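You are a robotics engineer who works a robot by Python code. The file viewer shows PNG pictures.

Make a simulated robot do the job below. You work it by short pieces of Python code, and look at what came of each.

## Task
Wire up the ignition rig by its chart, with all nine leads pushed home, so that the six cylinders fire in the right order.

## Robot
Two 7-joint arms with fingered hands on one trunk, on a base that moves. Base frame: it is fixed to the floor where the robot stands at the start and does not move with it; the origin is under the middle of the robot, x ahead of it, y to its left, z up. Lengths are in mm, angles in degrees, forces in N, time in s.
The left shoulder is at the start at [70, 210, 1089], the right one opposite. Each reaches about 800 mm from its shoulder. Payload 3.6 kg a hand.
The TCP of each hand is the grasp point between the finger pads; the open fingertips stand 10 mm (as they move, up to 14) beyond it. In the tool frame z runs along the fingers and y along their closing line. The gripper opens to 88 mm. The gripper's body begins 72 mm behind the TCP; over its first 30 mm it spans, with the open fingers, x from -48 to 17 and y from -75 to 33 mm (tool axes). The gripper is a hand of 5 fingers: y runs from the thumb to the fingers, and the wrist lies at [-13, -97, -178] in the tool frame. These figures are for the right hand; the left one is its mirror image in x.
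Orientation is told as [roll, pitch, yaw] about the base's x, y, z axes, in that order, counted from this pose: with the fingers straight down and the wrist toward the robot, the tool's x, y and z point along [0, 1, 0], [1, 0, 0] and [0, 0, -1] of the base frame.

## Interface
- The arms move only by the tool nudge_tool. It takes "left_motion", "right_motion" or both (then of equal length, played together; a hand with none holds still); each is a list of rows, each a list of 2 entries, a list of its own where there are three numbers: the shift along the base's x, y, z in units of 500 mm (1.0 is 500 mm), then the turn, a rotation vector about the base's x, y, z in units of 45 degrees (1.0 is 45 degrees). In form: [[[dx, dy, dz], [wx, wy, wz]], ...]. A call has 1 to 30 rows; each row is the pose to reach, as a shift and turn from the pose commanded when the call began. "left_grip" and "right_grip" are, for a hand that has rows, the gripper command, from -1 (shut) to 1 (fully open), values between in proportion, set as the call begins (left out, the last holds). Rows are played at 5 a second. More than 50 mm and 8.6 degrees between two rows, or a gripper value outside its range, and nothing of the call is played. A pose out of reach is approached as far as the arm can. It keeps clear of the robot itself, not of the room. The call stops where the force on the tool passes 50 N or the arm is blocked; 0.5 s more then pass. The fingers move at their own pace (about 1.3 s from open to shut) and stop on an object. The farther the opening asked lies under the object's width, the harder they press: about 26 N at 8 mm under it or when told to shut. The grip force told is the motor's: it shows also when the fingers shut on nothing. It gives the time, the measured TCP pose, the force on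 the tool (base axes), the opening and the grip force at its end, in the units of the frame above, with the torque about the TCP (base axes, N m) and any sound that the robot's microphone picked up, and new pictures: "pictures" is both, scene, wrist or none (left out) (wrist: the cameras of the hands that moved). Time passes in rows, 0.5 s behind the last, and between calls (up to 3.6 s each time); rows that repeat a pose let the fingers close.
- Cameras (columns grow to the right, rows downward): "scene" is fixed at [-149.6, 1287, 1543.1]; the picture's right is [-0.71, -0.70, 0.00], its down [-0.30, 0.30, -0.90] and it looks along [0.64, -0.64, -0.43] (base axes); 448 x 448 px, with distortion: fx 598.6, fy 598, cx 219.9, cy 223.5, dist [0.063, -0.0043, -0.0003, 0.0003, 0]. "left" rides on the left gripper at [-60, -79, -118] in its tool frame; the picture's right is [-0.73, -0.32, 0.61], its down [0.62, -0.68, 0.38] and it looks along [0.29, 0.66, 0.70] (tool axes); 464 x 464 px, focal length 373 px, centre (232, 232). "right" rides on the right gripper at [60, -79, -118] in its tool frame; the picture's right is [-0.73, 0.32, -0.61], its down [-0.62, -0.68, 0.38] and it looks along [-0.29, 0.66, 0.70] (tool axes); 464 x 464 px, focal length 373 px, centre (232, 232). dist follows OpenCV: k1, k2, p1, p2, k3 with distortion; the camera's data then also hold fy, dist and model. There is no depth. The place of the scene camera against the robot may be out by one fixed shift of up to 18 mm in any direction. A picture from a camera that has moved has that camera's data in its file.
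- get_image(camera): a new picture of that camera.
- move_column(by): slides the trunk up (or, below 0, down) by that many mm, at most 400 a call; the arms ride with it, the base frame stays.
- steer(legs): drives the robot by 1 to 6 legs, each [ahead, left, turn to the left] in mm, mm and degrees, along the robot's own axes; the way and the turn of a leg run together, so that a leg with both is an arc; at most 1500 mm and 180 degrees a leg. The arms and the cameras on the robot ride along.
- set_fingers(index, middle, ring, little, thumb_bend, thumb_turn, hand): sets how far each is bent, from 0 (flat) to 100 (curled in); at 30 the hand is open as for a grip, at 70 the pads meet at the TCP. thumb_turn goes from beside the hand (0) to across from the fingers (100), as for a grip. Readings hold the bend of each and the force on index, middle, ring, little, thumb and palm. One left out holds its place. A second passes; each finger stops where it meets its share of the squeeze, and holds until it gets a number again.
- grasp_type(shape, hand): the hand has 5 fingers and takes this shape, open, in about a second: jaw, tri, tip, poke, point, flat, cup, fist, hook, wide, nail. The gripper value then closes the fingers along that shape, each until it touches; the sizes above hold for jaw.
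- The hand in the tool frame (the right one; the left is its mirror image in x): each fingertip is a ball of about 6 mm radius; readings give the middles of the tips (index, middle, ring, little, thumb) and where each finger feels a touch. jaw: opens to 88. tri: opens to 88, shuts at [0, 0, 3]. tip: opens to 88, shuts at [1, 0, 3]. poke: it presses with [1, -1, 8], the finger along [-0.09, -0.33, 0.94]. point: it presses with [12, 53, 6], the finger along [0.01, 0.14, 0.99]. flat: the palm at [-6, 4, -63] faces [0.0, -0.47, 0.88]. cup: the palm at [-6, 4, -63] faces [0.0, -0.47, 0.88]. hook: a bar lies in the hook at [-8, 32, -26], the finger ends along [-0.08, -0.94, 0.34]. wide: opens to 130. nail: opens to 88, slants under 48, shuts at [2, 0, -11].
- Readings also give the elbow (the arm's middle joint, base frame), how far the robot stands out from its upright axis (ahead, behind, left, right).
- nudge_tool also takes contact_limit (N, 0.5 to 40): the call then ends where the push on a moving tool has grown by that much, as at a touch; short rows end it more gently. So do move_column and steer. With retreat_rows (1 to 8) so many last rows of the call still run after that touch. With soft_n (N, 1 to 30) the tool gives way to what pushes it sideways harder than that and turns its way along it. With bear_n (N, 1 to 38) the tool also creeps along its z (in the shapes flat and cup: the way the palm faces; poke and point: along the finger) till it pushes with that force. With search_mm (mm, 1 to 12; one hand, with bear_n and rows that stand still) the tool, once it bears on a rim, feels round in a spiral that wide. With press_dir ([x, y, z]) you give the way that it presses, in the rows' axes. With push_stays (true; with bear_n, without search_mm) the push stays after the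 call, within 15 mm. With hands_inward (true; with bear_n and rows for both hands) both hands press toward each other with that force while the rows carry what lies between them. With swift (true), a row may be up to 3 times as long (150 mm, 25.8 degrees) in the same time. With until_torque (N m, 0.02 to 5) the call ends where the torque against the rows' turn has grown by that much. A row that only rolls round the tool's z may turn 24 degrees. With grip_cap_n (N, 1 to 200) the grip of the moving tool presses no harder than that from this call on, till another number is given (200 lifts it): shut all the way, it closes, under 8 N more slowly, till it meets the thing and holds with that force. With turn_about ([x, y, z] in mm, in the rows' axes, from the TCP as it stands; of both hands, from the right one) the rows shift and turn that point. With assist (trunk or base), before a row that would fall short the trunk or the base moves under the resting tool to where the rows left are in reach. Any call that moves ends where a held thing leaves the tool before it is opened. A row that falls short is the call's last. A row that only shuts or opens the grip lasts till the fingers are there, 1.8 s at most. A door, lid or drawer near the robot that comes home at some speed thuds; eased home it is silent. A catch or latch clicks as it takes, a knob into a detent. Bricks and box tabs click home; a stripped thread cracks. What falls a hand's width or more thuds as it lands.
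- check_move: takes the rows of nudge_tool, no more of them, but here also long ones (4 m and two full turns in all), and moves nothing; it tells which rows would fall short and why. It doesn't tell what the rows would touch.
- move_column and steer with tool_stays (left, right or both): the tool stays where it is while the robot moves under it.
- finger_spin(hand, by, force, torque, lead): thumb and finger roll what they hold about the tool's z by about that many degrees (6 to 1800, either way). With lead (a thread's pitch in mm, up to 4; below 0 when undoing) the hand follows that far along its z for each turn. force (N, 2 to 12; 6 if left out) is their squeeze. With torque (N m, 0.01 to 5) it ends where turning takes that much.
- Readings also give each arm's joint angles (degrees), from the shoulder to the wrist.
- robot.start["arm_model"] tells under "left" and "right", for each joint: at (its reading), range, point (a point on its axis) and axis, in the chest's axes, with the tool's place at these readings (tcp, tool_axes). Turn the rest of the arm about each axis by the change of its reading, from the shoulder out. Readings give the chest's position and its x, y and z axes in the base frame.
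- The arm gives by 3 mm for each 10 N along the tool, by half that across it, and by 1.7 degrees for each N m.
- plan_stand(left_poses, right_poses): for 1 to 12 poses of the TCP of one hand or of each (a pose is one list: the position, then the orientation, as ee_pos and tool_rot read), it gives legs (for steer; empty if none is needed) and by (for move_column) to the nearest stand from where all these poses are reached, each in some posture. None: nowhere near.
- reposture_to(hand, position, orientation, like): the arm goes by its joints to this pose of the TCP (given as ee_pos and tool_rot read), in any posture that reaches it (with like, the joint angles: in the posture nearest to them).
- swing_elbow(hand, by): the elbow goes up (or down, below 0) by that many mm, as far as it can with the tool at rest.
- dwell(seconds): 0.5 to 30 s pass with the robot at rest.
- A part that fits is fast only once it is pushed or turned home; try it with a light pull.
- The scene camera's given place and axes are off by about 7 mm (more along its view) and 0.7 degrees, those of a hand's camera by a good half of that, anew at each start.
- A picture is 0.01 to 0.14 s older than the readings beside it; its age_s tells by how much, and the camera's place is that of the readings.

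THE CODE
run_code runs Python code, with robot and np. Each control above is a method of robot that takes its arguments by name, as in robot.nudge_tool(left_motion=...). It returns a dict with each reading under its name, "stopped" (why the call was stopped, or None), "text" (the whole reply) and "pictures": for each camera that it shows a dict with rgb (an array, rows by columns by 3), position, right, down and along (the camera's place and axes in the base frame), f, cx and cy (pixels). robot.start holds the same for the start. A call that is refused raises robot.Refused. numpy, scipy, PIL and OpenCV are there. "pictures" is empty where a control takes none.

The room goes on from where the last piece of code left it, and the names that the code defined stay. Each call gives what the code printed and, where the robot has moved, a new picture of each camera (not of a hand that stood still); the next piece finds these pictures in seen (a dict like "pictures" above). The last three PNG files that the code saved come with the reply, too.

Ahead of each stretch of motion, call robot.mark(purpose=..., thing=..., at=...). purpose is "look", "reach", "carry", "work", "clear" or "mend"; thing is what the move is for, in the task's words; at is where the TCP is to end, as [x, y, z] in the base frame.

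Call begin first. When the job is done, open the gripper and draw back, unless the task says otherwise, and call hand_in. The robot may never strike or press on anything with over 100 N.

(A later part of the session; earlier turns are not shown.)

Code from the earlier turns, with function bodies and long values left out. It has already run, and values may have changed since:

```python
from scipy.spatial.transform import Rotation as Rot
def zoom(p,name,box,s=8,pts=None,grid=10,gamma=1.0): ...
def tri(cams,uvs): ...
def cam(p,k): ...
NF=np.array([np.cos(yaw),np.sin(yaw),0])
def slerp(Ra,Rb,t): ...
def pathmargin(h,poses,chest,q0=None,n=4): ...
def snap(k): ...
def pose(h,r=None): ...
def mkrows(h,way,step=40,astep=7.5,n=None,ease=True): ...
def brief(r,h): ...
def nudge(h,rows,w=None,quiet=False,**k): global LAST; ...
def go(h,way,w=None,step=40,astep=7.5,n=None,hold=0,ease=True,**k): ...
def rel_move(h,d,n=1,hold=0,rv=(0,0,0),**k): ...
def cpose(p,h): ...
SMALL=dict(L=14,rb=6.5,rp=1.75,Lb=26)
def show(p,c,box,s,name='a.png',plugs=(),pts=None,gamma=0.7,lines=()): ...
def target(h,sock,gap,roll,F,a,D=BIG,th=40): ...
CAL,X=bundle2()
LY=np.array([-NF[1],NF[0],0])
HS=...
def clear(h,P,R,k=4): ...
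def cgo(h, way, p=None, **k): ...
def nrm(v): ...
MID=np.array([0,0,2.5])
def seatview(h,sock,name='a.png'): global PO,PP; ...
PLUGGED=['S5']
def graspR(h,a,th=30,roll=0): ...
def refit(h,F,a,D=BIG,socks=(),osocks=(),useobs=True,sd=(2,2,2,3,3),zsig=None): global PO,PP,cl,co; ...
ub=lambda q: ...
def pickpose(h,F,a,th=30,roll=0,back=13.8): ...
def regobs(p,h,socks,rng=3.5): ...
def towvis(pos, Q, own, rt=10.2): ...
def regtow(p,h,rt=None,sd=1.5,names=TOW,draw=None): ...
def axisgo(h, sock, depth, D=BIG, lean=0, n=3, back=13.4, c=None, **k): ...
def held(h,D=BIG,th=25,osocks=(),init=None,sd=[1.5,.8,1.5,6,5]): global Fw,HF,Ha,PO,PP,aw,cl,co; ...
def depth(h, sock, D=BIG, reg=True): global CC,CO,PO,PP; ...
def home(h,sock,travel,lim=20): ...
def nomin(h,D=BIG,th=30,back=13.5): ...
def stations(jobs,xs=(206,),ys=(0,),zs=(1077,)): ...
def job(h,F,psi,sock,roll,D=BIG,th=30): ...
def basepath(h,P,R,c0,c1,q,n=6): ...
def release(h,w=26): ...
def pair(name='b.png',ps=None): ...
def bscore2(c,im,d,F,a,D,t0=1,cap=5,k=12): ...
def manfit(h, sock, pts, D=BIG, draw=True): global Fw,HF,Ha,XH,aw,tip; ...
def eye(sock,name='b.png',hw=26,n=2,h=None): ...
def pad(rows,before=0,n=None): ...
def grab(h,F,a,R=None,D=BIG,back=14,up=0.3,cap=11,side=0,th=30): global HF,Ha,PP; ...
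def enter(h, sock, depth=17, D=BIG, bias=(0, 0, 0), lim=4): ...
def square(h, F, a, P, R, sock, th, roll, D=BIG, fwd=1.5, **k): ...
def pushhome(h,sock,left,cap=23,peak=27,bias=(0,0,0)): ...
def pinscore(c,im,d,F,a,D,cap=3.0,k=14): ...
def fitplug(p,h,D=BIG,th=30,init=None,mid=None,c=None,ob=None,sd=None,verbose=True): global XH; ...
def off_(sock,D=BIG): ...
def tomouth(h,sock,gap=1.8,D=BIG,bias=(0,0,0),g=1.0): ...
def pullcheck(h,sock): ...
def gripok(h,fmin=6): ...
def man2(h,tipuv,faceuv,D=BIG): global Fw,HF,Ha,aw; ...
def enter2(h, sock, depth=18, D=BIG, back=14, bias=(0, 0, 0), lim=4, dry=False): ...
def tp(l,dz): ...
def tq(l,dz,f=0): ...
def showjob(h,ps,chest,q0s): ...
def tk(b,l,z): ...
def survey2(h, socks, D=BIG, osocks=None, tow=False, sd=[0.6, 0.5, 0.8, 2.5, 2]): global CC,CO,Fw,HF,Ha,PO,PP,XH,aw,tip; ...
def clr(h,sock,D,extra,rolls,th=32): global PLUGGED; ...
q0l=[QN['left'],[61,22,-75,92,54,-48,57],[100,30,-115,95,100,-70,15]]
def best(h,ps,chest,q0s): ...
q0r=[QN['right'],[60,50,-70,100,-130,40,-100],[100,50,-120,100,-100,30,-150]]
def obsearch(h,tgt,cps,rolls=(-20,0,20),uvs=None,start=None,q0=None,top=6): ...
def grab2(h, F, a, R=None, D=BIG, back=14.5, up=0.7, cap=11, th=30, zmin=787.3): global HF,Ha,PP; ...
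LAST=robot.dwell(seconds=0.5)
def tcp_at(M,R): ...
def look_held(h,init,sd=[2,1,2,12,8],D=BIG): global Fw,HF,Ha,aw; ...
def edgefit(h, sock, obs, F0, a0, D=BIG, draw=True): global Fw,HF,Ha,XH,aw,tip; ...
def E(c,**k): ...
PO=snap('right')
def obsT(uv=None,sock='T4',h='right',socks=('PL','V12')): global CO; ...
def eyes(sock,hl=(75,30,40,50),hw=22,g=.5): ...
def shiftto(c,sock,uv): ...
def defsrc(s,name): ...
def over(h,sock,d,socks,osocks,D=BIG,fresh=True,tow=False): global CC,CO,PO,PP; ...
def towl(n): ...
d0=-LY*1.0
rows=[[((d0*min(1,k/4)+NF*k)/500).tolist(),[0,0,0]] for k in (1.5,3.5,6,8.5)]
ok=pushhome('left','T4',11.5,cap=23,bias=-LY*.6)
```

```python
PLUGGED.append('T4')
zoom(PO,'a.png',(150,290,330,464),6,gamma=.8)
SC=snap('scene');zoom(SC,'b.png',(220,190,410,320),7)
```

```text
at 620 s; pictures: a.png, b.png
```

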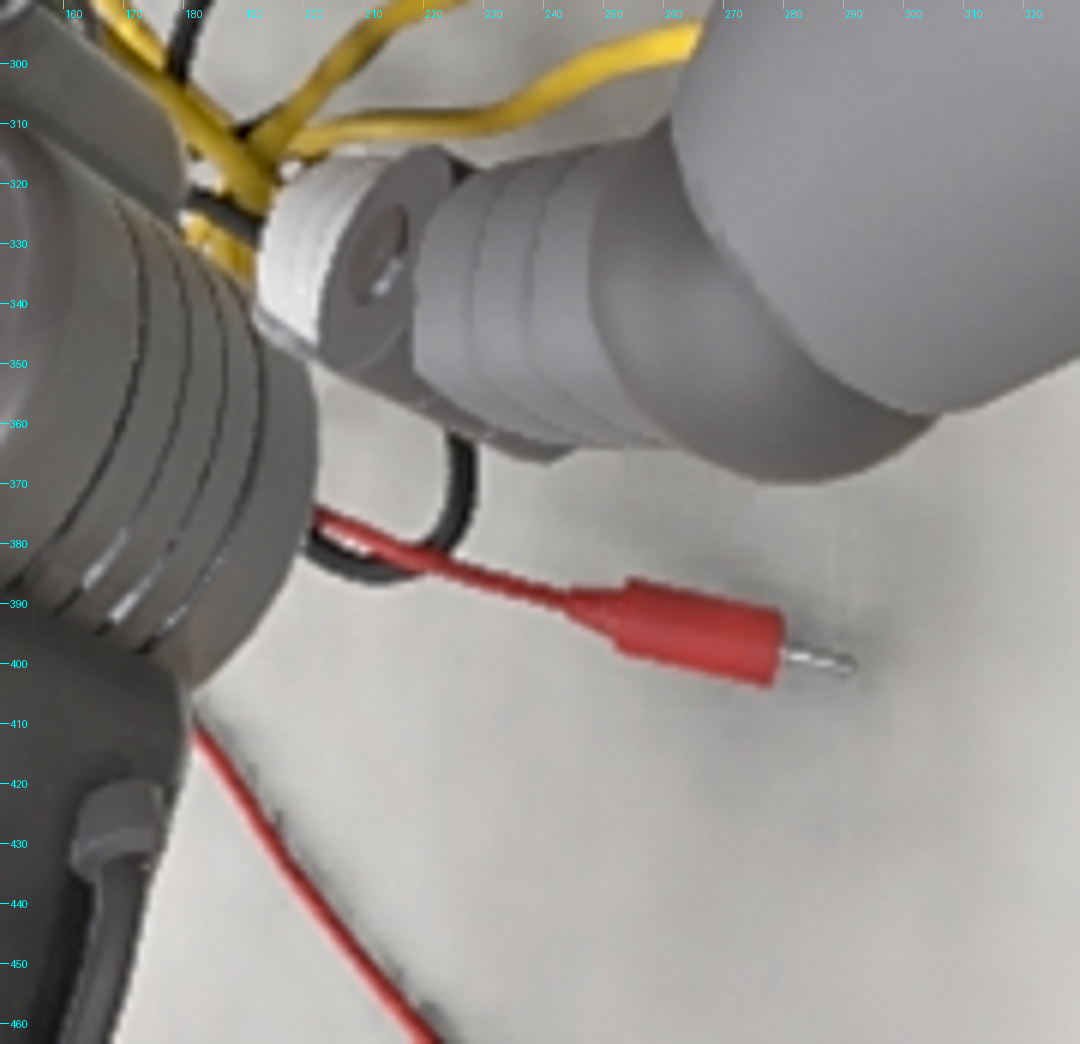

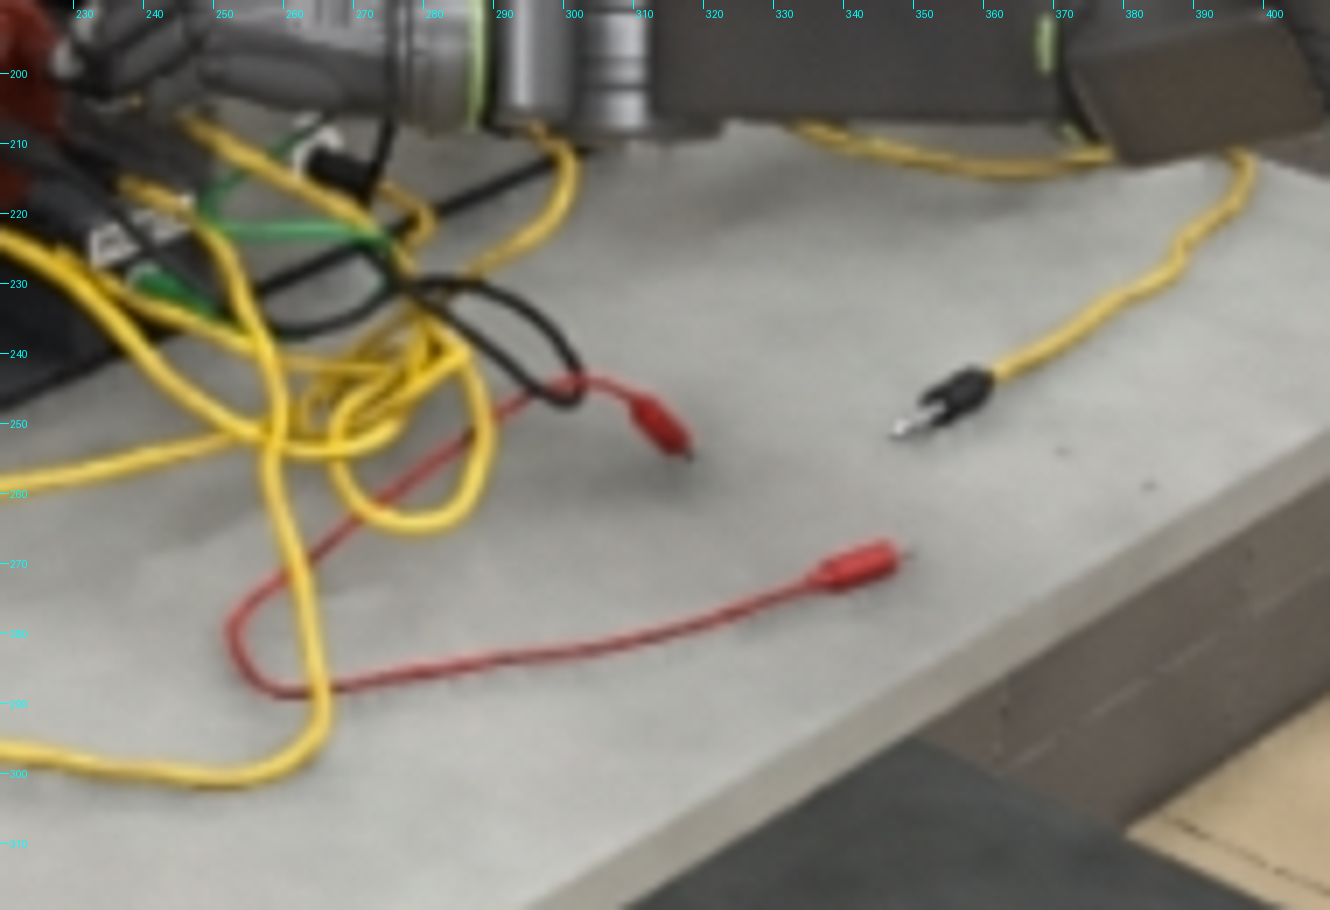

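```python
cs=cam(SC,'scene');co=regobs(PO,'right',['PL','V12'])[0]
t1=tri([cs,co],[(318.5,254.7),(292,400.5)]);f1=tri([cs,co],[(316,253),(279,397.5)]);b1=tri([cs,co],[(310.5,247.7),(253,392.5)]);bt=tri([cs,co],[(301,244),(219,382)])
print(t1.round(),f1.round(),b1.round(),bt.round());a=nrm(t1-b1);print(np.degrees(np.arctan2(a[1],a[0])),np.degrees(np.arcsin(a[2])))
def onz(c,uv,z): d=c.ray(np.array(uv,float));return c.pos+d*(z-c.pos[2])/d[2]
f2=onz(cs,(346.5,269.3),786.9);b2=onz(cs,(337.5,271.7),786.9);print(f2,b2,np.degrees(np.arctan2(*(f2-b2)[1::-1])))
cord=np.array([onz(cs,u,783) for u in [(334,273),(320,278.5),(305,282),(285,285),(265,288),(256,287),(252.5,280),(257,273),(270,263)]]);print(cord.round());print(np.linalg.norm(np.diff(np.vstack([cord,bt,b1]),axis=0),axis=1).sum())
for roll in (0,15,30,45,60): 
    Pt,Rt=target('left','V12',-16,roll,*nomin('left',SMALL,30),SMALL,30);print('V12',roll,clear('left',Pt,Rt,2))
PLUGGED.append('V12')
for roll in (-45,-30,-15,0,12,25): 
    Pt,Rt=target('left','PL',-16,roll,*nomin('left',SMALL,30),SMALL,30);print('PL',roll,clear('left',Pt,Rt,2))
PLUGGED.pop()
print(q0l,q0r)
```

```text
right joint shift [ 0.4 -1.5] {'PL': np.float64(2.61), 'V12': np.float64(1.0)}
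[662. 112. 782.] [663. 122. 790.] [667. 141. 811.] [674. 173. 831.]
-100.20623534409245 -44.906010225310695
[560.14963638 135.04999293 786.9       ] [569.4088692  160.93829924 786.9       ] -109.68013960154556
[[576. 167. 783.]
 [585. 213. 783.]
 [601. 252. 783.]
 [627. 297. 783.]
 [653. 342. 783.]
 [672. 353. 783.]
 [700. 334. 783.]
 [714. 301. 783.]
 [724. 238. 783.]]
483.2653388395159
V12 0 [(10, 'pip1', 'v12'), (20, 'th2', 'v12')]
V12 15 [(10, 'pip1', 'v12'), (20, 'th2', 'v12')]
V12 30 [(10, 'pip1', 'v12'), (20, 'th2', 'v12')]
V12 45 [(10, 'pip1', 'v12'), (21, 'th2', 'v12')]
V12 60 [(10, 'pip1', 'v12'), (20, 'th2', 'v12')]
PL -45 [(0, 'cam', 'v12'), (8, 'flange', 'plugV12')]
PL -30 [(12, 'pip1', 'coil'), (23, 'pip2', 'coil')]
PL -15 [(10, 'pip1', 'coil'), (22, 'pip2', 'plugMI')]
PL 0 [(10, 'pip1', 'coil'), (13, 'pip2', 'plugMI')]
PL 12 [(6, 'pip2', 'plugMI'), (10, 'pip1', 'coil')]
PL 25 [(1, 'pip1', 'plugMI'), (1, 'pip2', 'plugMI')]
[[30, 50, -40, 85, 110, -40, 100], [61, 22, -75, 92, 54, -48, 57], [100, 30, -115, 95, 100, -70, 15]] [[30, 50, -40, 85, -110, 40, -100], [60, 50, -70, 100, -130, 40, -100], [100, 50, -120, 100, -100, 30, -150]]
at 620 s; pictures: none, as the robot has not moved
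```

```python
a1=nrm(t1-b1);F1=t1-a1*14;print(F1,a1)
ch=np.array(LAST['chest position']);qn=np.array(LAST['left_joint angles']);cur=pose('left')
Pw=cur[0]-cur[1][:,2]*70
for dz in (0,45):
  for th in (30,40,48):
    Pk,Rk=pickpose('left',F1,a1,th);Ph=Pk-Rk[:,2]*45
    for roll in (-20,-5,10):
        Pt,Rt=target('left','PL',12,roll,*nomin('left',SMALL,th),SMALL,th)
        o=pathmargin('left',[cur,(Pw,cur[1]),(Ph,Rk),(Pk,Rk),(Pt,Rt),(Pt+NF*28,Rt)],ch+[0,0,dz],q0=qn,n=4)
        print(dz,th,roll,[round(m) for m,q in o],o[3][1],o[5][1],clear('left',Pt+NF*28,Rt,1))
PLUGGED.append('PL')
for th in (30,40):
  for roll in (20,30,45,60): 
    Pt,Rt=target('left','V12',-16,roll,*nomin('left',SMALL,th),SMALL,th);print('V12',th,roll,clear('left',Pt,Rt,3),[best('left',[(Pt-NF*28,Rt),(Pt,Rt)],ch+[0,0,dz],q0l) for dz in (0,45)])
PLUGGED.pop()
```

```text
[663.67981073 121.52644805 791.54473941] [-0.12549892 -0.69705843 -0.70594587]
0 30 -20 [38, 46, 40, 48, 12, 14] [  6.  76. -35.  96.  40. -31.  23.] [ 38.  -8.  18.  84. -60. -67.  72.] [(10, 'pip1', 'coil')]
0 30 -5 [38, 46, 40, 48, 0, 0] [  6.  76. -35.  96.  40. -31.  23.] [  91.   49. -106.   84.   41.  -81.  143.] [(10, 'pip1', 'coil')]
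0 30 10 [38, 46, 40, 48, 3, 7] [  6.  76. -35.  96.  40. -31.  23.] [ 87.  54. -96.  82.  51. -74. 137.] [(7, 'pip2', 'plugMI')]
0 40 -20 [38, 46, 47, 54, 15, 18] [ 11.  77. -40.  90.  67. -26.   4.] [ 31.  -3.  13.  89. -52. -63.  80.] [(14, 'pip1', 'coil')]
0 40 -5 [38, 46, 47, 54, 9, 12] [ 11.  77. -40.  90.  67. -26.   4.] [ 36.  -7.  22.  90. -42. -69.  72.] [(13, 'pip2', 'plugMI')]
0 40 10 [38, 46, 47, 54, 2, 5] [ 11.  77. -40.  90.  67. -26.   4.] [ 69.  56. -74.  89.  35. -76. 142.] [(6, 'pip2', 'plugMI')]
0 48 -20 [38, 46, 52, 52, 20, 22] [  8.  75. -33.  85.  89. -29. -16.] [ 26.   1.   9.  92. -48. -59.  87.] [(18, 'pip1', 'coil')]
0 48 -5 [38, 46, 52, 52, 10, 16] [  8.  75. -33.  85.  89. -29. -16.] [ 30.  -2.  17.  93. -36. -65.  81.] [(15, 'pip2', 'plugMI')]
0 48 10 [38, 46, 52, 52, 0, 0] [  8.  75. -33.  85.  89. -29. -16.] [ 34.  39. -21.  93.   7. -81. 123.] [(8, 'pip2', 'plugMI')]
45 30 -20 [21, 40, 46, 55, 14, 16] [ 12.  71. -45.  89.  34. -26.  26.] [ 34.  -6.  15.  80. -59. -65.  80.] [(10, 'pip1', 'coil')]
45 30 -5 [21, 40, 46, 55, 9, 12] [ 12.  71. -45.  89.  34. -26.  26.] [ 39.  -9.  26.  81. -49. -69.  70.] [(10, 'pip1', 'coil')]
45 30 10 [21, 40, 46, 55, 3, 8] [ 12.  71. -45.  89.  34. -26.  26.] [ 75.  52. -87.  80.  44. -73. 137.] [(7, 'pip2', 'plugMI')]
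45 40 -20 [21, 40, 53, 61, 18, 21] [ 20.  73. -55.  83.  67. -19.   4.] [ 27.  -1.  10.  85. -53. -60.  88.] [(14, 'pip1', 'coil')]
45 40 -5 [21, 40, 53, 61, 10, 15] [ 20.  73. -55.  83.  67. -19.   4.] [ 31.  -3.  18.  86. -40. -66.  80.] [(13, 'pip2', 'plugMI')]
45 40 10 [21, 40, 53, 61, 1, 4] [ 20.  73. -55.  83.  67. -19.   4.] [ 47.  49. -48.  86.  21. -77. 134.] [(6, 'pip2', 'plugMI')]
45 48 -20 [21, 40, 60, 58, 24, 26] [ 17.  71. -48.  77.  96. -23. -23.] [ 23.   3.   7.  87. -50. -55.  96.] [(18, 'pip1', 'coil')]
45 48 -5 [21, 40, 60, 58, 16, 20] [ 17.  71. -48.  77.  96. -23. -23.] [ 26.   1.  14.  89. -36. -61.  89.] [(15, 'pip2', 'plugMI')]
45 48 10 [21, 40, 60, 58, 4, 13] [ 17.  71. -48.  77.  96. -23. -23.] [ 30.  -0.  21.  89. -24. -68.  84.] [(8, 'pip2', 'plugMI')]
V12 30 20 [(10, 'pip1', 'v12'), (20, 'th2', 'v12'), (24, 'k1', 'v12')] [[5, 5], [6, 6]]
V12 30 30 [(10, 'pip1', 'v12'), (20, 'th2', 'v12'), (24, 'pip2', 'v12')] [[11, 10], [13, 11]]
V12 30 45 [(10, 'pip1', 'v12'), (21, 'th2', 'v12'), (24, 'pip2', 'v12')] [[22, 18], [24, 19]]
V12 30 60 [(10, 'pip1', 'v12'), (20, 'th2', 'v12'), (24, 'pip2', 'v12')] [[32, 24], [37, 27]]
V12 40 20 [(14, 'pip1', 'v12'), (26, 'th2', 'v12'), (27, 'pip2', 'v12')] [[1, 1], [0, 0]]
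V12 40 30 [(15, 'pip1', 'v12'), (26, 'th2', 'v12'), (27, 'pip2', 'v12')] [[8, 5], [8, 5]]
V12 40 45 [(15, 'pip1', 'v12'), (26, 'th2', 'v12'), (27, 'pip2', 'v12')] [[11, 13], [13, 12]]
V12 40 60 [(14, 'pip1', 'v12'), (26, 'th2', 'v12'), (27, 'pip2', 'v12')] [[21, 21], [25, 21]]
at 620 s; pictures: none, as the robot has not moved
```

```python
robot.mark(purpose='clear',thing='plug of lead 4 in tower 4',at=[800,217,958])
release('left',23)
cur=pose('left');Pw=cur[0]-cur[1][:,2]*55+np.array([0,0,6])
Pk,Rk=pickpose('left',F1,a1,33);Ph=Pk-Rk[:,2]*48
way=[(Pw,cur[1]),(np.array([735,190,975.]),slerp(cur[1],Rk,.3)),(np.array([672,125,935.]),slerp(cur[1],Rk,.75)),(Ph,Rk)]
print(Ph,[(round(m),q) for m,q in pathmargin('left',[cur]+way,ch,q0=np.array(LAST['left_joint angles']))])
rows=mkrows('left',way);print(len(rows));print(robot.check_move(left_motion=rows)['text'])
Pr,Rr=pose('right')
def hpts(h,P,R): return np.array([P+R@(np.array(c,float)*([1,1,1] if h=='right' else [-1,1,1])) for c,r in HS.values()]+[P]),np.array([r for c,r in HS.values()]+[20])
def hgap(pl,pr):
    A,ra=hpts('left',*pl);B,rb=hpts('right',*pr);return (np.linalg.norm(A[:,None]-B[None],axis=2)-ra[:,None]-rb[None]).min()
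def rowposes(h,rows):
    P,R=pose(h);return [(P+np.array(r[0])*500,Rot.from_rotvec(np.radians(np.array(r[1])*45)).as_matrix()@R) for r in rows]
print([round(hgap(p,(Pr,Rr))) for p in rowposes('left',rows)])
```

```text
[663.56562353 120.89221832 850.70040356] [(39, array([ 27.,  41., -17.,  58., -56., -35., 133.])), (46, array([ 16.,  23.,  19.,  81., -45., -26.,  88.])), (39, array([ -9.,  45.,  17., 105.,  -1., -37.,  61.])), (29, array([-25.,  60.,  22., 115.,  38., -47.,  24.])), (39, array([-11.,  72.,  -6., 103.,  50., -42.,  10.]))]
15
every row is in reach
left fingertips at the last pose, as now bent (base frame): [[682.0, 119.0, 848.0], [660.0, 122.0, 893.0], [660.0, 133.0, 901.0], [661.0, 142.0, 908.0], [647.0, 125.0, 849.0]]
[102, 89, 79, 83, 89, 97, 104, 110, 117, 123, 122, 118, 120, 128, 132]
at 622 s; pictures: scene, left
```

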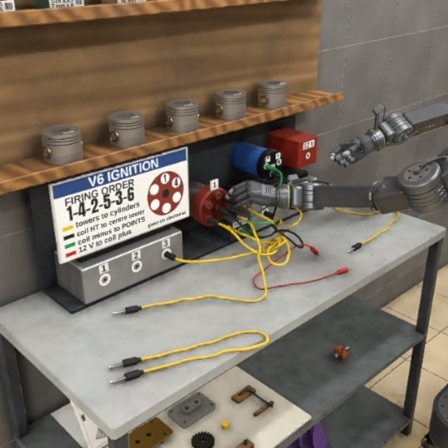

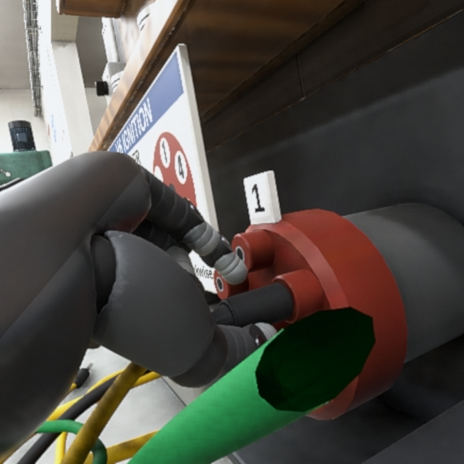

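```python
go('left',[way[0]],step=20,contact_limit=5)
if LAST['stopped'] is None:
    robot.mark(purpose='reach',thing='red plug hanging in the black loop',at=Pk.round().tolist())
    go('left',way[1:],w=27)
PP=snap('left');PO=snap('right');pair('b.png')
```

```text
stop: None | t 625.1 pos [807.2, 227.4, 963.6] rot [-43.9, -43.6, 77.2] F [0.2, -0.6, 1.5] T [-0.03, 0.02, 0.01] w 24.0 gf 0.0
  J [26.2, 61.7, -40.6, 81.0, -34.2, -54.8, 137.7] tips [0.3, 17.1, 3.6] [0.2, -19.0, 1.5] ff [0.0, 0.0, 0.0, 0.0, 0.0, 0.1]
  > left joints allow a turn about the tool's z of: [80.0, -70.0]
stop: None | t 628.2 pos [664.7, 121.1, 851.6] rot [11.7, -0.1, -10.1] F [0.4, 0.1, 0.6] T [0.01, 0.0, 0.04] w 27.5 gf 0.1
  J [-1.6, 80.4, -22.3, 102.9, 49.9, -35.2, 19.2] tips [-0.4, 19.3, 2.4] [-0.2, -19.8, 2.0] ff [0.0, 0.0, 0.0, 0.1, 0.1, 0.0]
  > left joints allow a turn about the tool's z of: [80.0, -60.0]
at 628 s; pictures: scene, left, b.png
```

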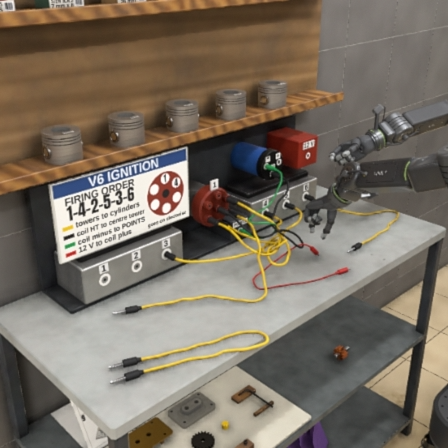

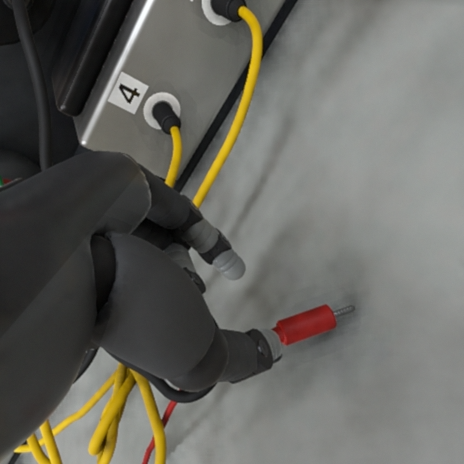

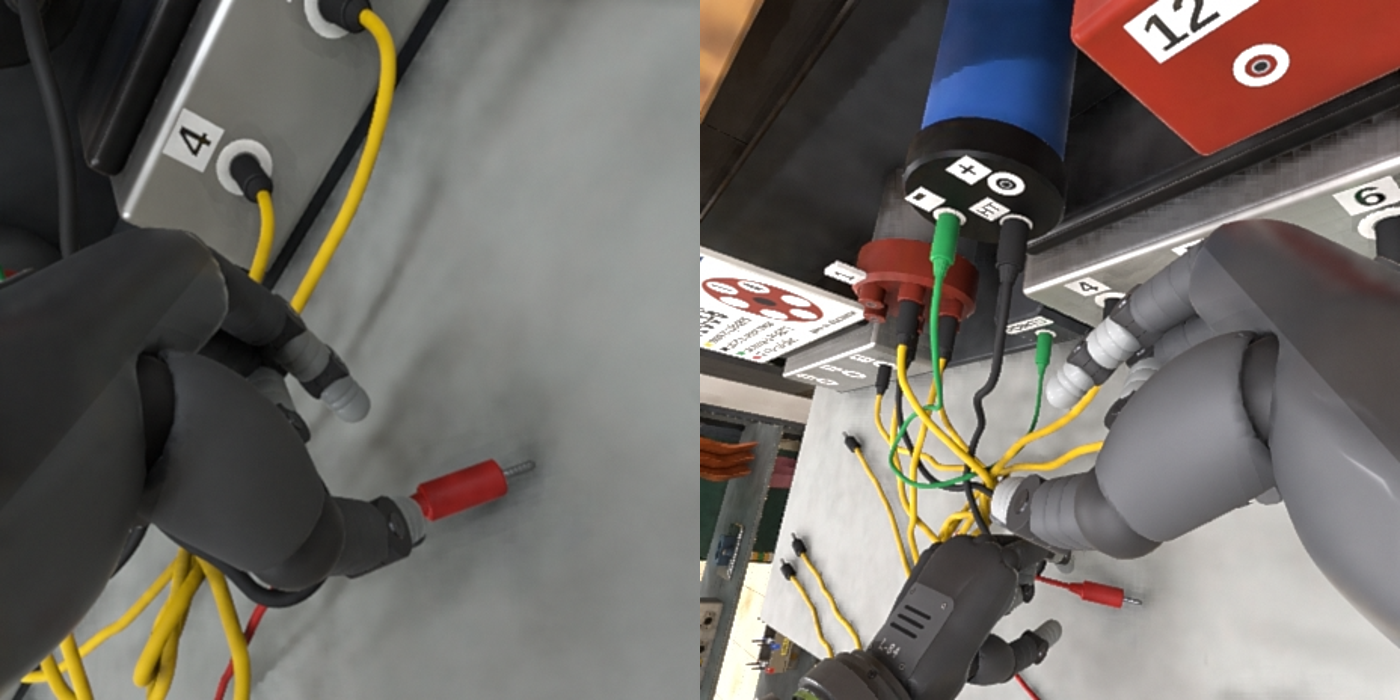

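```python
cl=cam(PP,'left');co=regobs(PO,'right',['PL','V12'])[0]
zoom(PP,'b.png',(262,290,362,355),11);zoom(PO,'c.png',(235,375,300,415),16)
t1=tri([cl,co],[(354.5,308),(293,399.5)]);f1=tri([cl,co],[(331,315.5),(279,397)]);b1=tri([cl,co],[(280,332),(254,391.5)]);print(t1,f1,b1)
a1=nrm(f1-b1)
F1,a1=refit('left',f1,a1,SMALL,useobs=True,sd=(2,2,2,5,5))
```

```text
right joint shift [-0.    0.75] {'PL': np.float64(2.65), 'V12': np.float64(0.68)}
[661.92088989 113.50626968 778.43462377] [662.95956039 121.78547285 790.71091229] [666.25753735 139.18451405 811.65682493]
plug at [ 662.5  121.8  793.2 -102.1  -45.1] score 207.8
body centre in tool [-1.6 -0.7 50.5] axis [-0.83 -0.02  0.55]
at 628 s; pictures: b.png, c.png, a.png
```

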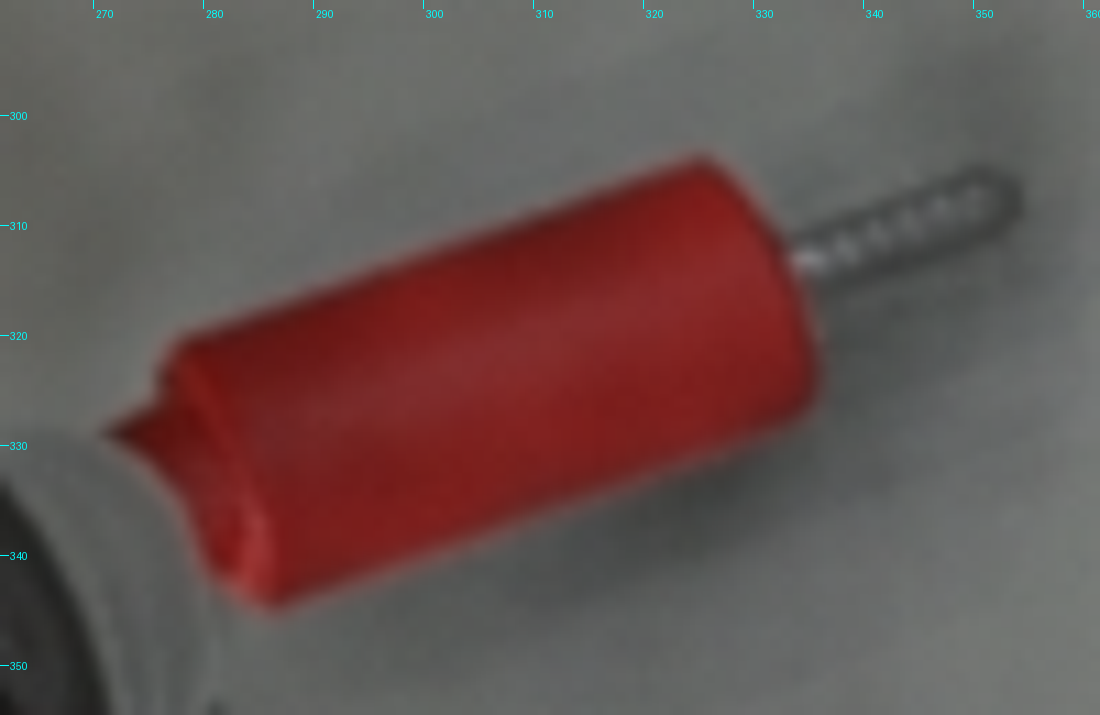

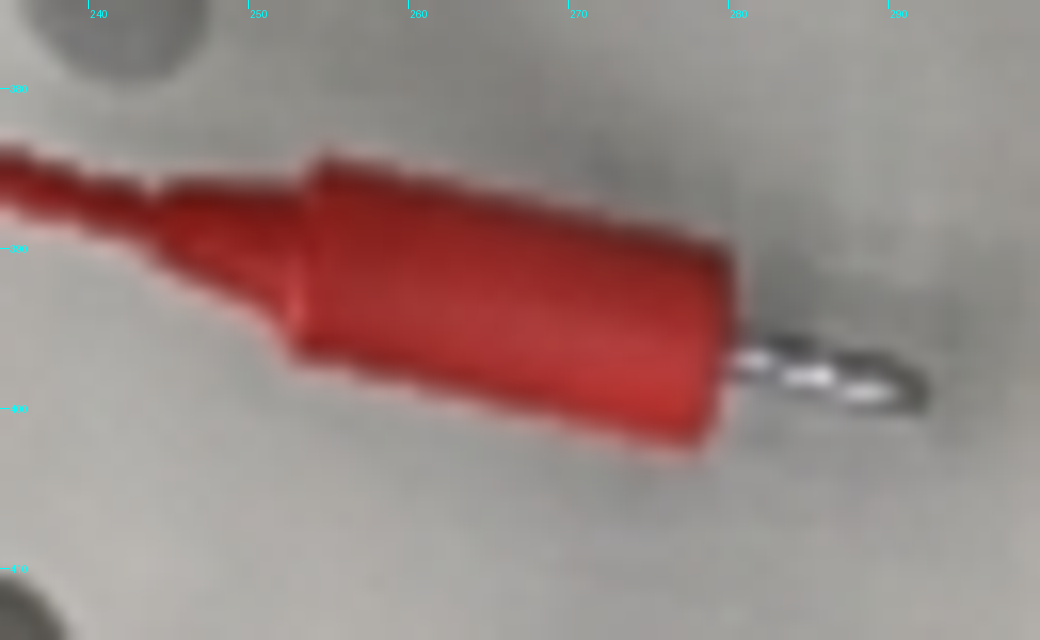

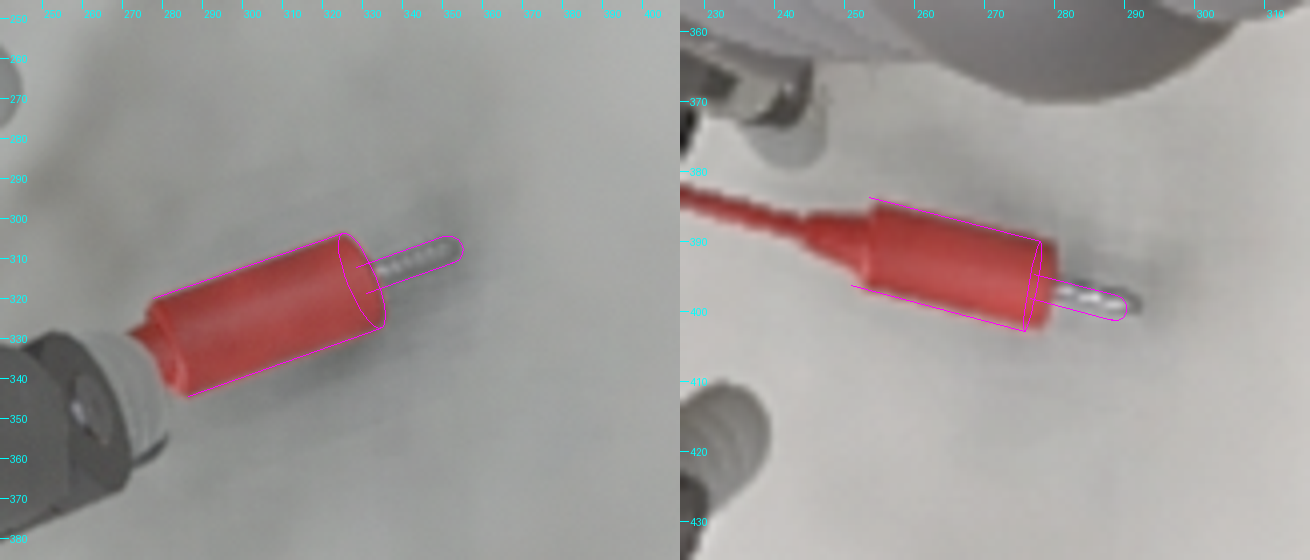

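```python
Rk=graspR('left',a1,33);Pk=F1+a1*.8-a1*14.5-Rk@(MID+[0,-.4,0])
print(Pk)
cgo('left',[(Pk-Rk[:,2]*12,Rk),(Pk,Rk)],p=PP,step=14,contact_limit=3)
F1,a1=refit('left',F1,a1,SMALL,useobs=True,sd=(2,2,2,4,4));pair('b.png')
```

```text
[664.76631009 130.68614942 805.392423  ]
stop: None | t 630.6 pos [666.6, 128.2, 801.7] rot [12.2, -0.3, -12.0] F [0.3, 0.0, -0.4] T [0.01, -0.06, -0.01] w 27.5 gf 0.1
  J [0.5, 73.0, -25.9, 94.9, 48.7, -31.2, 11.2] tips [-0.4, 19.3, 2.4] [-0.2, -19.8, 2.0] ff [0.0, 0.0, 0.1, 0.0, 0.0, 0.0]
  > left joints allow a turn about the tool's z of: [90.0, -70.0]
plug at [662.  120.  791.6 -98.2 -46.1] score 206.8
body centre in tool [-0.5 -2.7  1.6] axis [-0.83  0.04  0.56]
at 631 s; pictures: scene, left, a.png, b.png
```

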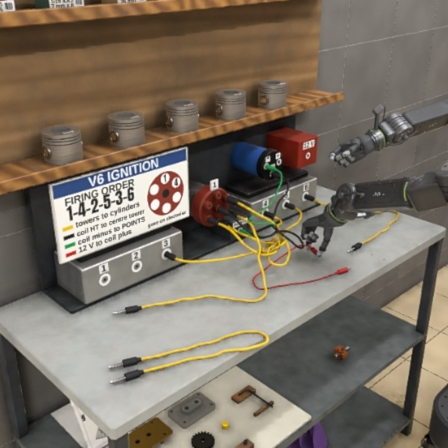

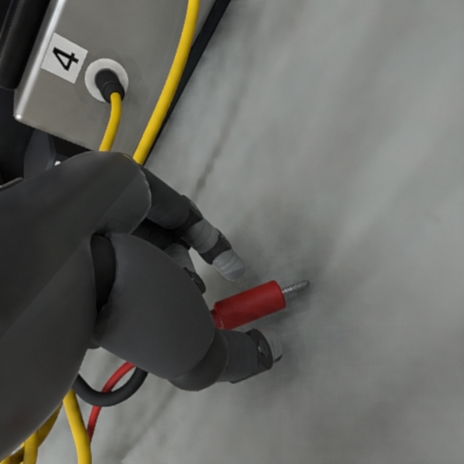

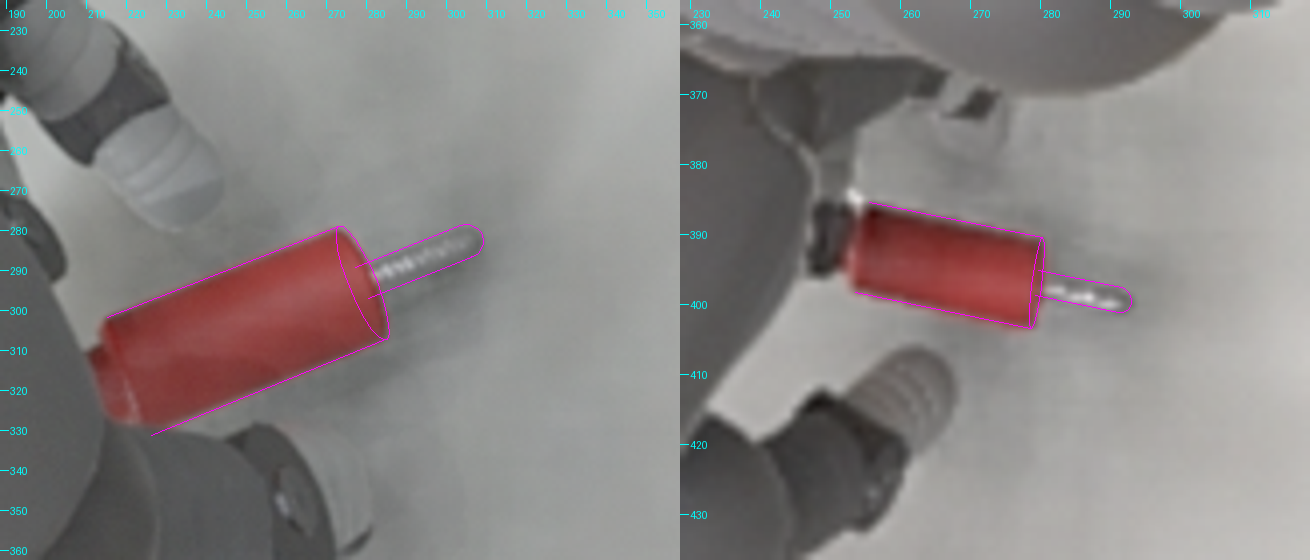

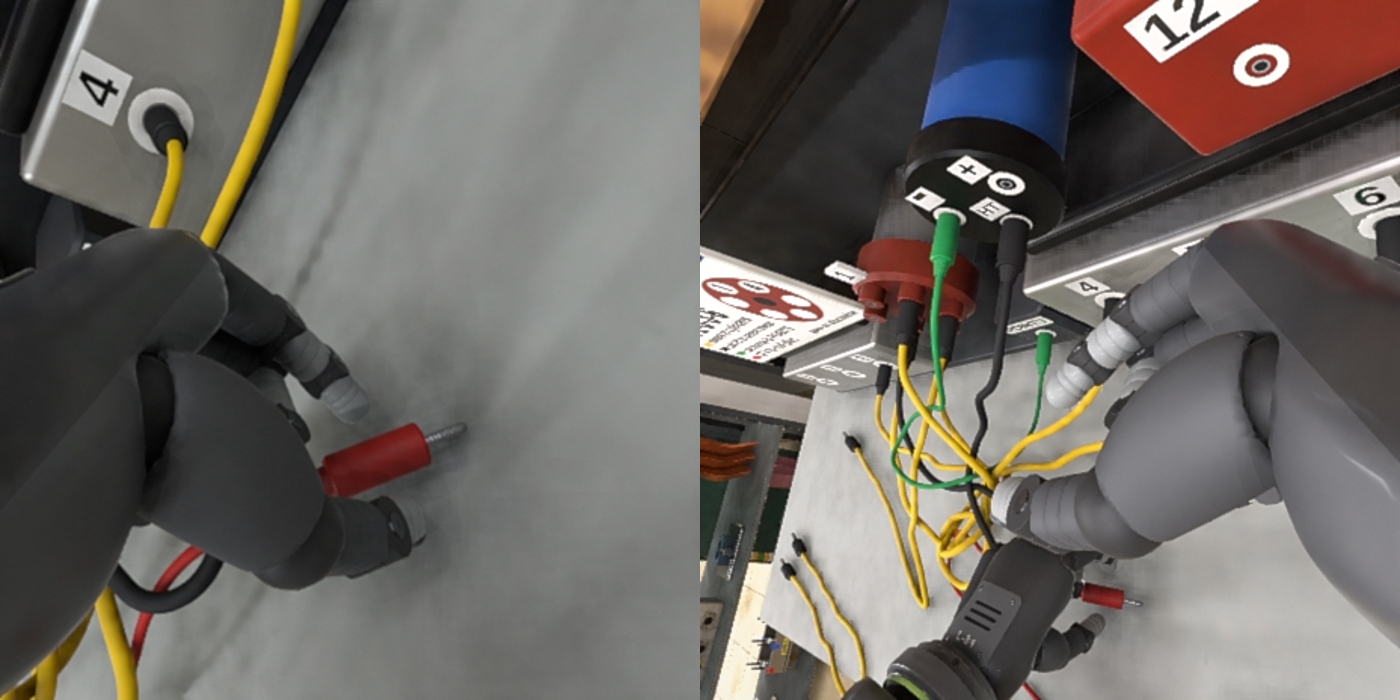

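```python
P,R=cpose(PP,'left');tips=[P+R@np.array(LAST['left_fingertips'][i]) for i in (0,4)]
def circ3(c,C,r):
    v=nrm(C-c.pos);u=nrm(np.cross(v,[0,0,1.]));w=np.cross(v,u);t=np.linspace(0,2*np.pi,30);return C+r*(np.cos(t)[:,None]*u+np.sin(t)[:,None]*w)
show(PO,co,(235,355,305,435),12,'a.png',plugs=[(F1,a1,SMALL)],lines=[circ3(co,t,6) for t in tips])
show(PP,cl,(200,235,320,370),7,'b.png',plugs=[(F1,a1,SMALL)],lines=[circ3(cl,t,6) for t in tips])
print(P,pose('left')[0],R.T@nrm(F1-co.pos),R.T@nrm(F1-cl.pos))
```

```text
[666.00975206 128.79555281 802.9393053 ] [666.6 128.2 801.7] [ 0.44134395 -0.20663759  0.87322186] [0.29912256 0.4908308  0.81829751]
at 631 s; pictures: a.png, b.png
```

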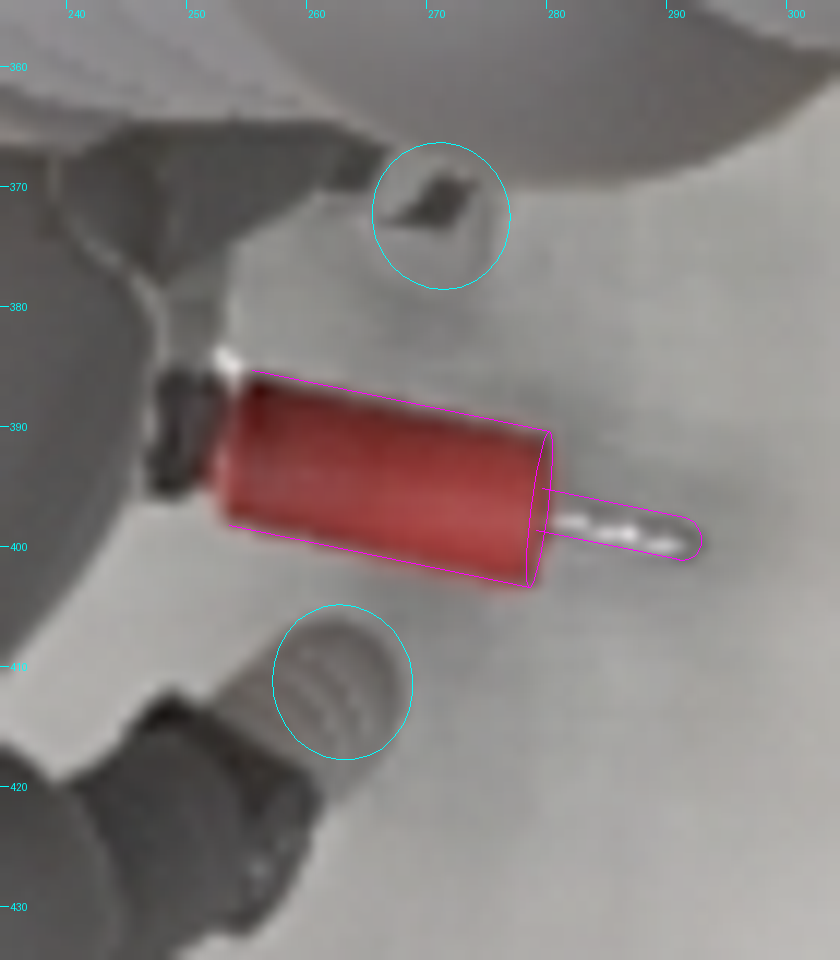

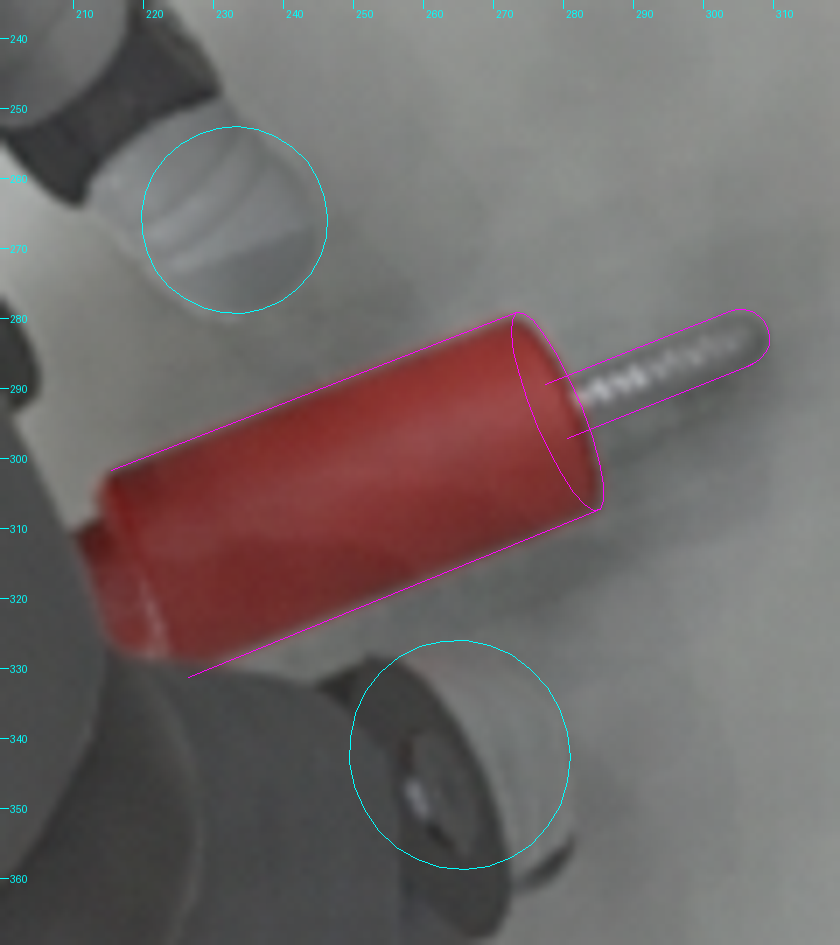

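```python
rel_move('left',R@np.array([.5,-1.7,-1.1]),n=1,hold=4,w=0,grip_cap_n=11)
XH=np.array([14,-.6,0,33,0.]);held('left',SMALL,th=33,osocks=['PL','V12'],sd=[1.5,.8,1.5,4,4])
```

```text
stop: None | t 632.2 pos [664.3, 130.0, 805.6] rot [12.2, -0.3, -12.0] F [0.5, 0.2, 0.1] T [0.01, 0.02, 0.01] w 9.3 gf 10.2
  J [-0.2, 73.7, -25.6, 95.4, 48.7, -30.8, 11.8] tips [-1.9, 9.6, 3.2] [-0.5, -10.5, 1.9] ff [9.6, 0.0, 0.1, 0.1, 9.7, 0.0]
  > left_touch: [[-2.1, 6.7, 2.6], -, -, -, [-0.3, -5.9, 1.4]]
  > left joints allow a turn about the tool's z of: [90.0, -70.0]
right joint shift [0.1  0.95] {'PL': np.float64(2.61), 'V12': np.float64(0.93)}
plug fit [behind,dy,dn,tilt,yaw] [15.  -1.1 -2.2 32.3 -4.6] score [160.2, 160.3, 160.2]
at 632 s; pictures: scene, left, a.png
```

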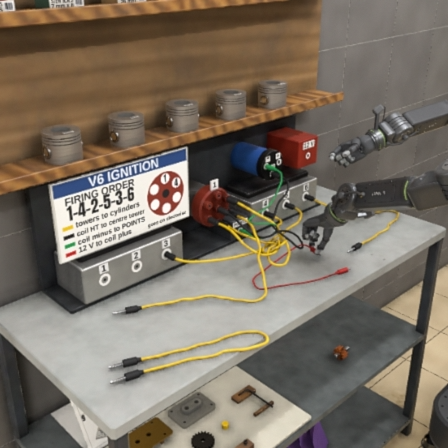

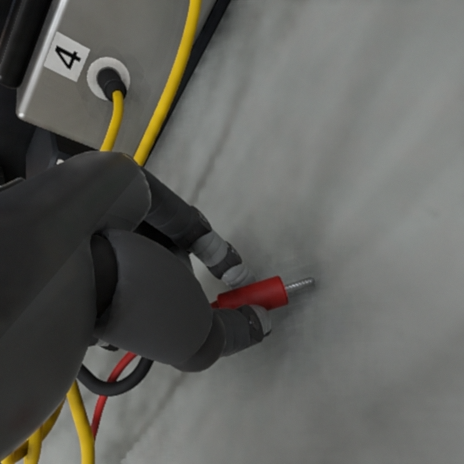

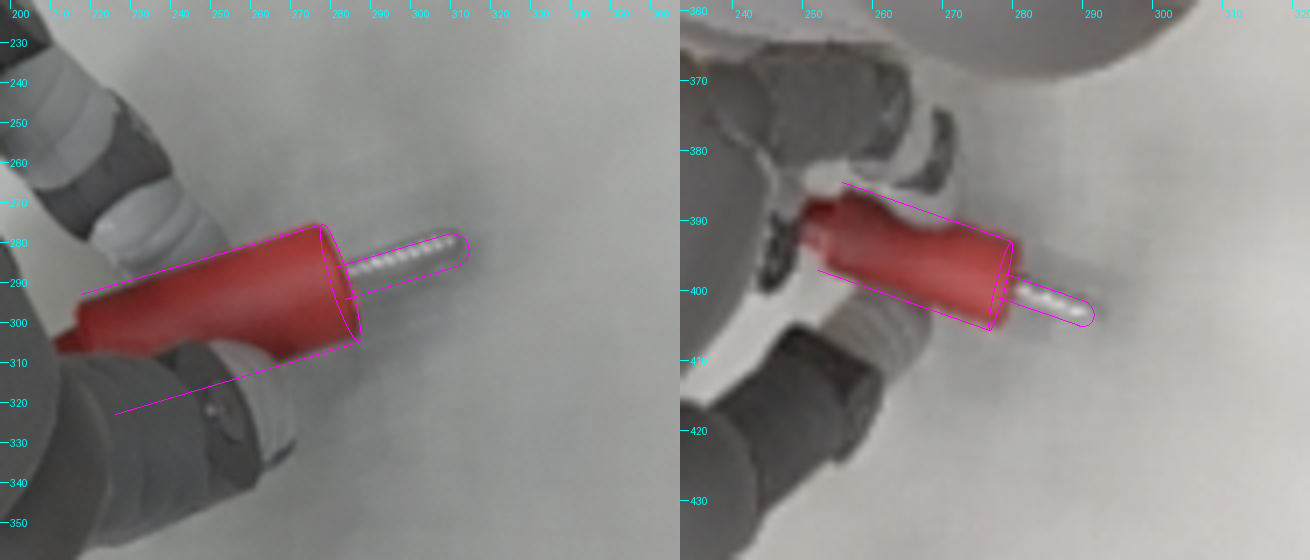

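```python
LAST=robot.dwell(seconds=0.5);brief(LAST,'left')
held('left',SMALL,th=33,osocks=['PL','V12'],sd=[1.5,.8,1.5,4,4])
# observer poses for the coil's plus and the 12 V socket
cps=[(x,y,z) for x in (740,780) for y in (-300,-350) for z in (930,970,1010)]
obsearch('right',X['PL']-NF*8,cps,rolls=(-40,-20,0,20),uvs=[(130,215),(150,150),(220,110)],top=12)
```

```text
stop: None | t 633.4 pos [664.3, 129.9, 805.6] rot [12.2, -0.3, -12.0] F [-0.6, 0.1, 0.1] T [-0.01, 0.0, 0.0] w 8.3 gf 11.3
  J [-0.2, 73.7, -25.6, 95.4, 48.7, -30.8, 11.8] tips [-3.6, 8.8, 2.8] [-0.9, -9.0, 1.9] ff [9.7, 0.0, 0.0, 0.1, 9.8, 0.1]
  > left_touch: [[-3.5, 6.8, 2.9], -, -, -, [-1.0, -6.1, 1.9]]
right joint shift [0.1  0.95] {'PL': np.float64(2.6), 'V12': np.float64(0.97)}
plug fit [behind,dy,dn,tilt,yaw] [15.4 -0.8 -2.  36.5 -1.5] score [153.9, 153.8, 153.8]
(33, (740, -350, 970), -40, (130, 215), [746.0, -200.0, 937.0], [65, 10, -111, 61, -121, -38, -34])
(30, (740, -350, 1010), -40, (130, 215), [745.0, -203.0, 963.0], [33, 7, -45, 72, -72, 32, -131])
(30, (740, -350, 1010), 0, (130, 215), [775.0, -213.0, 949.0], [72, 9, -117, 55, -126, -40, -59])
(29, (740, -350, 970), -20, (130, 215), [760.0, -203.0, 927.0], [65, 6, -114, 50, -125, -44, -45])
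(28, (740, -300, 1010), -20, (130, 215), [764.0, -159.0, 952.0], [69, 5, -111, 57, -119, -30, -51])
(28, (740, -350, 1010), -40, (150, 150), [721.0, -202.0, 971.0], [33, 5, -42, 70, -67, 44, -137])
(28, (740, -350, 1010), 20, (130, 215), [792.0, -218.0, 950.0], [74, 6, -119, 47, -130, -44, -71])
(27, (740, -350, 970), -20, (150, 150), [735.0, -203.0, 925.0], [67, 4, -119, 46, -132, -52, -36])
(26, (740, -350, 930), -40, (130, 215), [747.0, -197.0, 911.0], [59, 3, -111, 45, -125, -49, -29])
(25, (740, -300, 970), -40, (130, 215), [752.0, -150.0, 937.0], [63, 2, -109, 53, -118, -35, -36])
(25, (740, -300, 1010), 0, (130, 215), [780.0, -165.0, 947.0], [71, 2, -115, 48, -124, -36, -60])
(25, (740, -350, 970), 0, (130, 215), [777.0, -208.0, 922.0], [65, 2, -116, 38, -129, -50, -56])
at 633 s; pictures: scene, a.png
```

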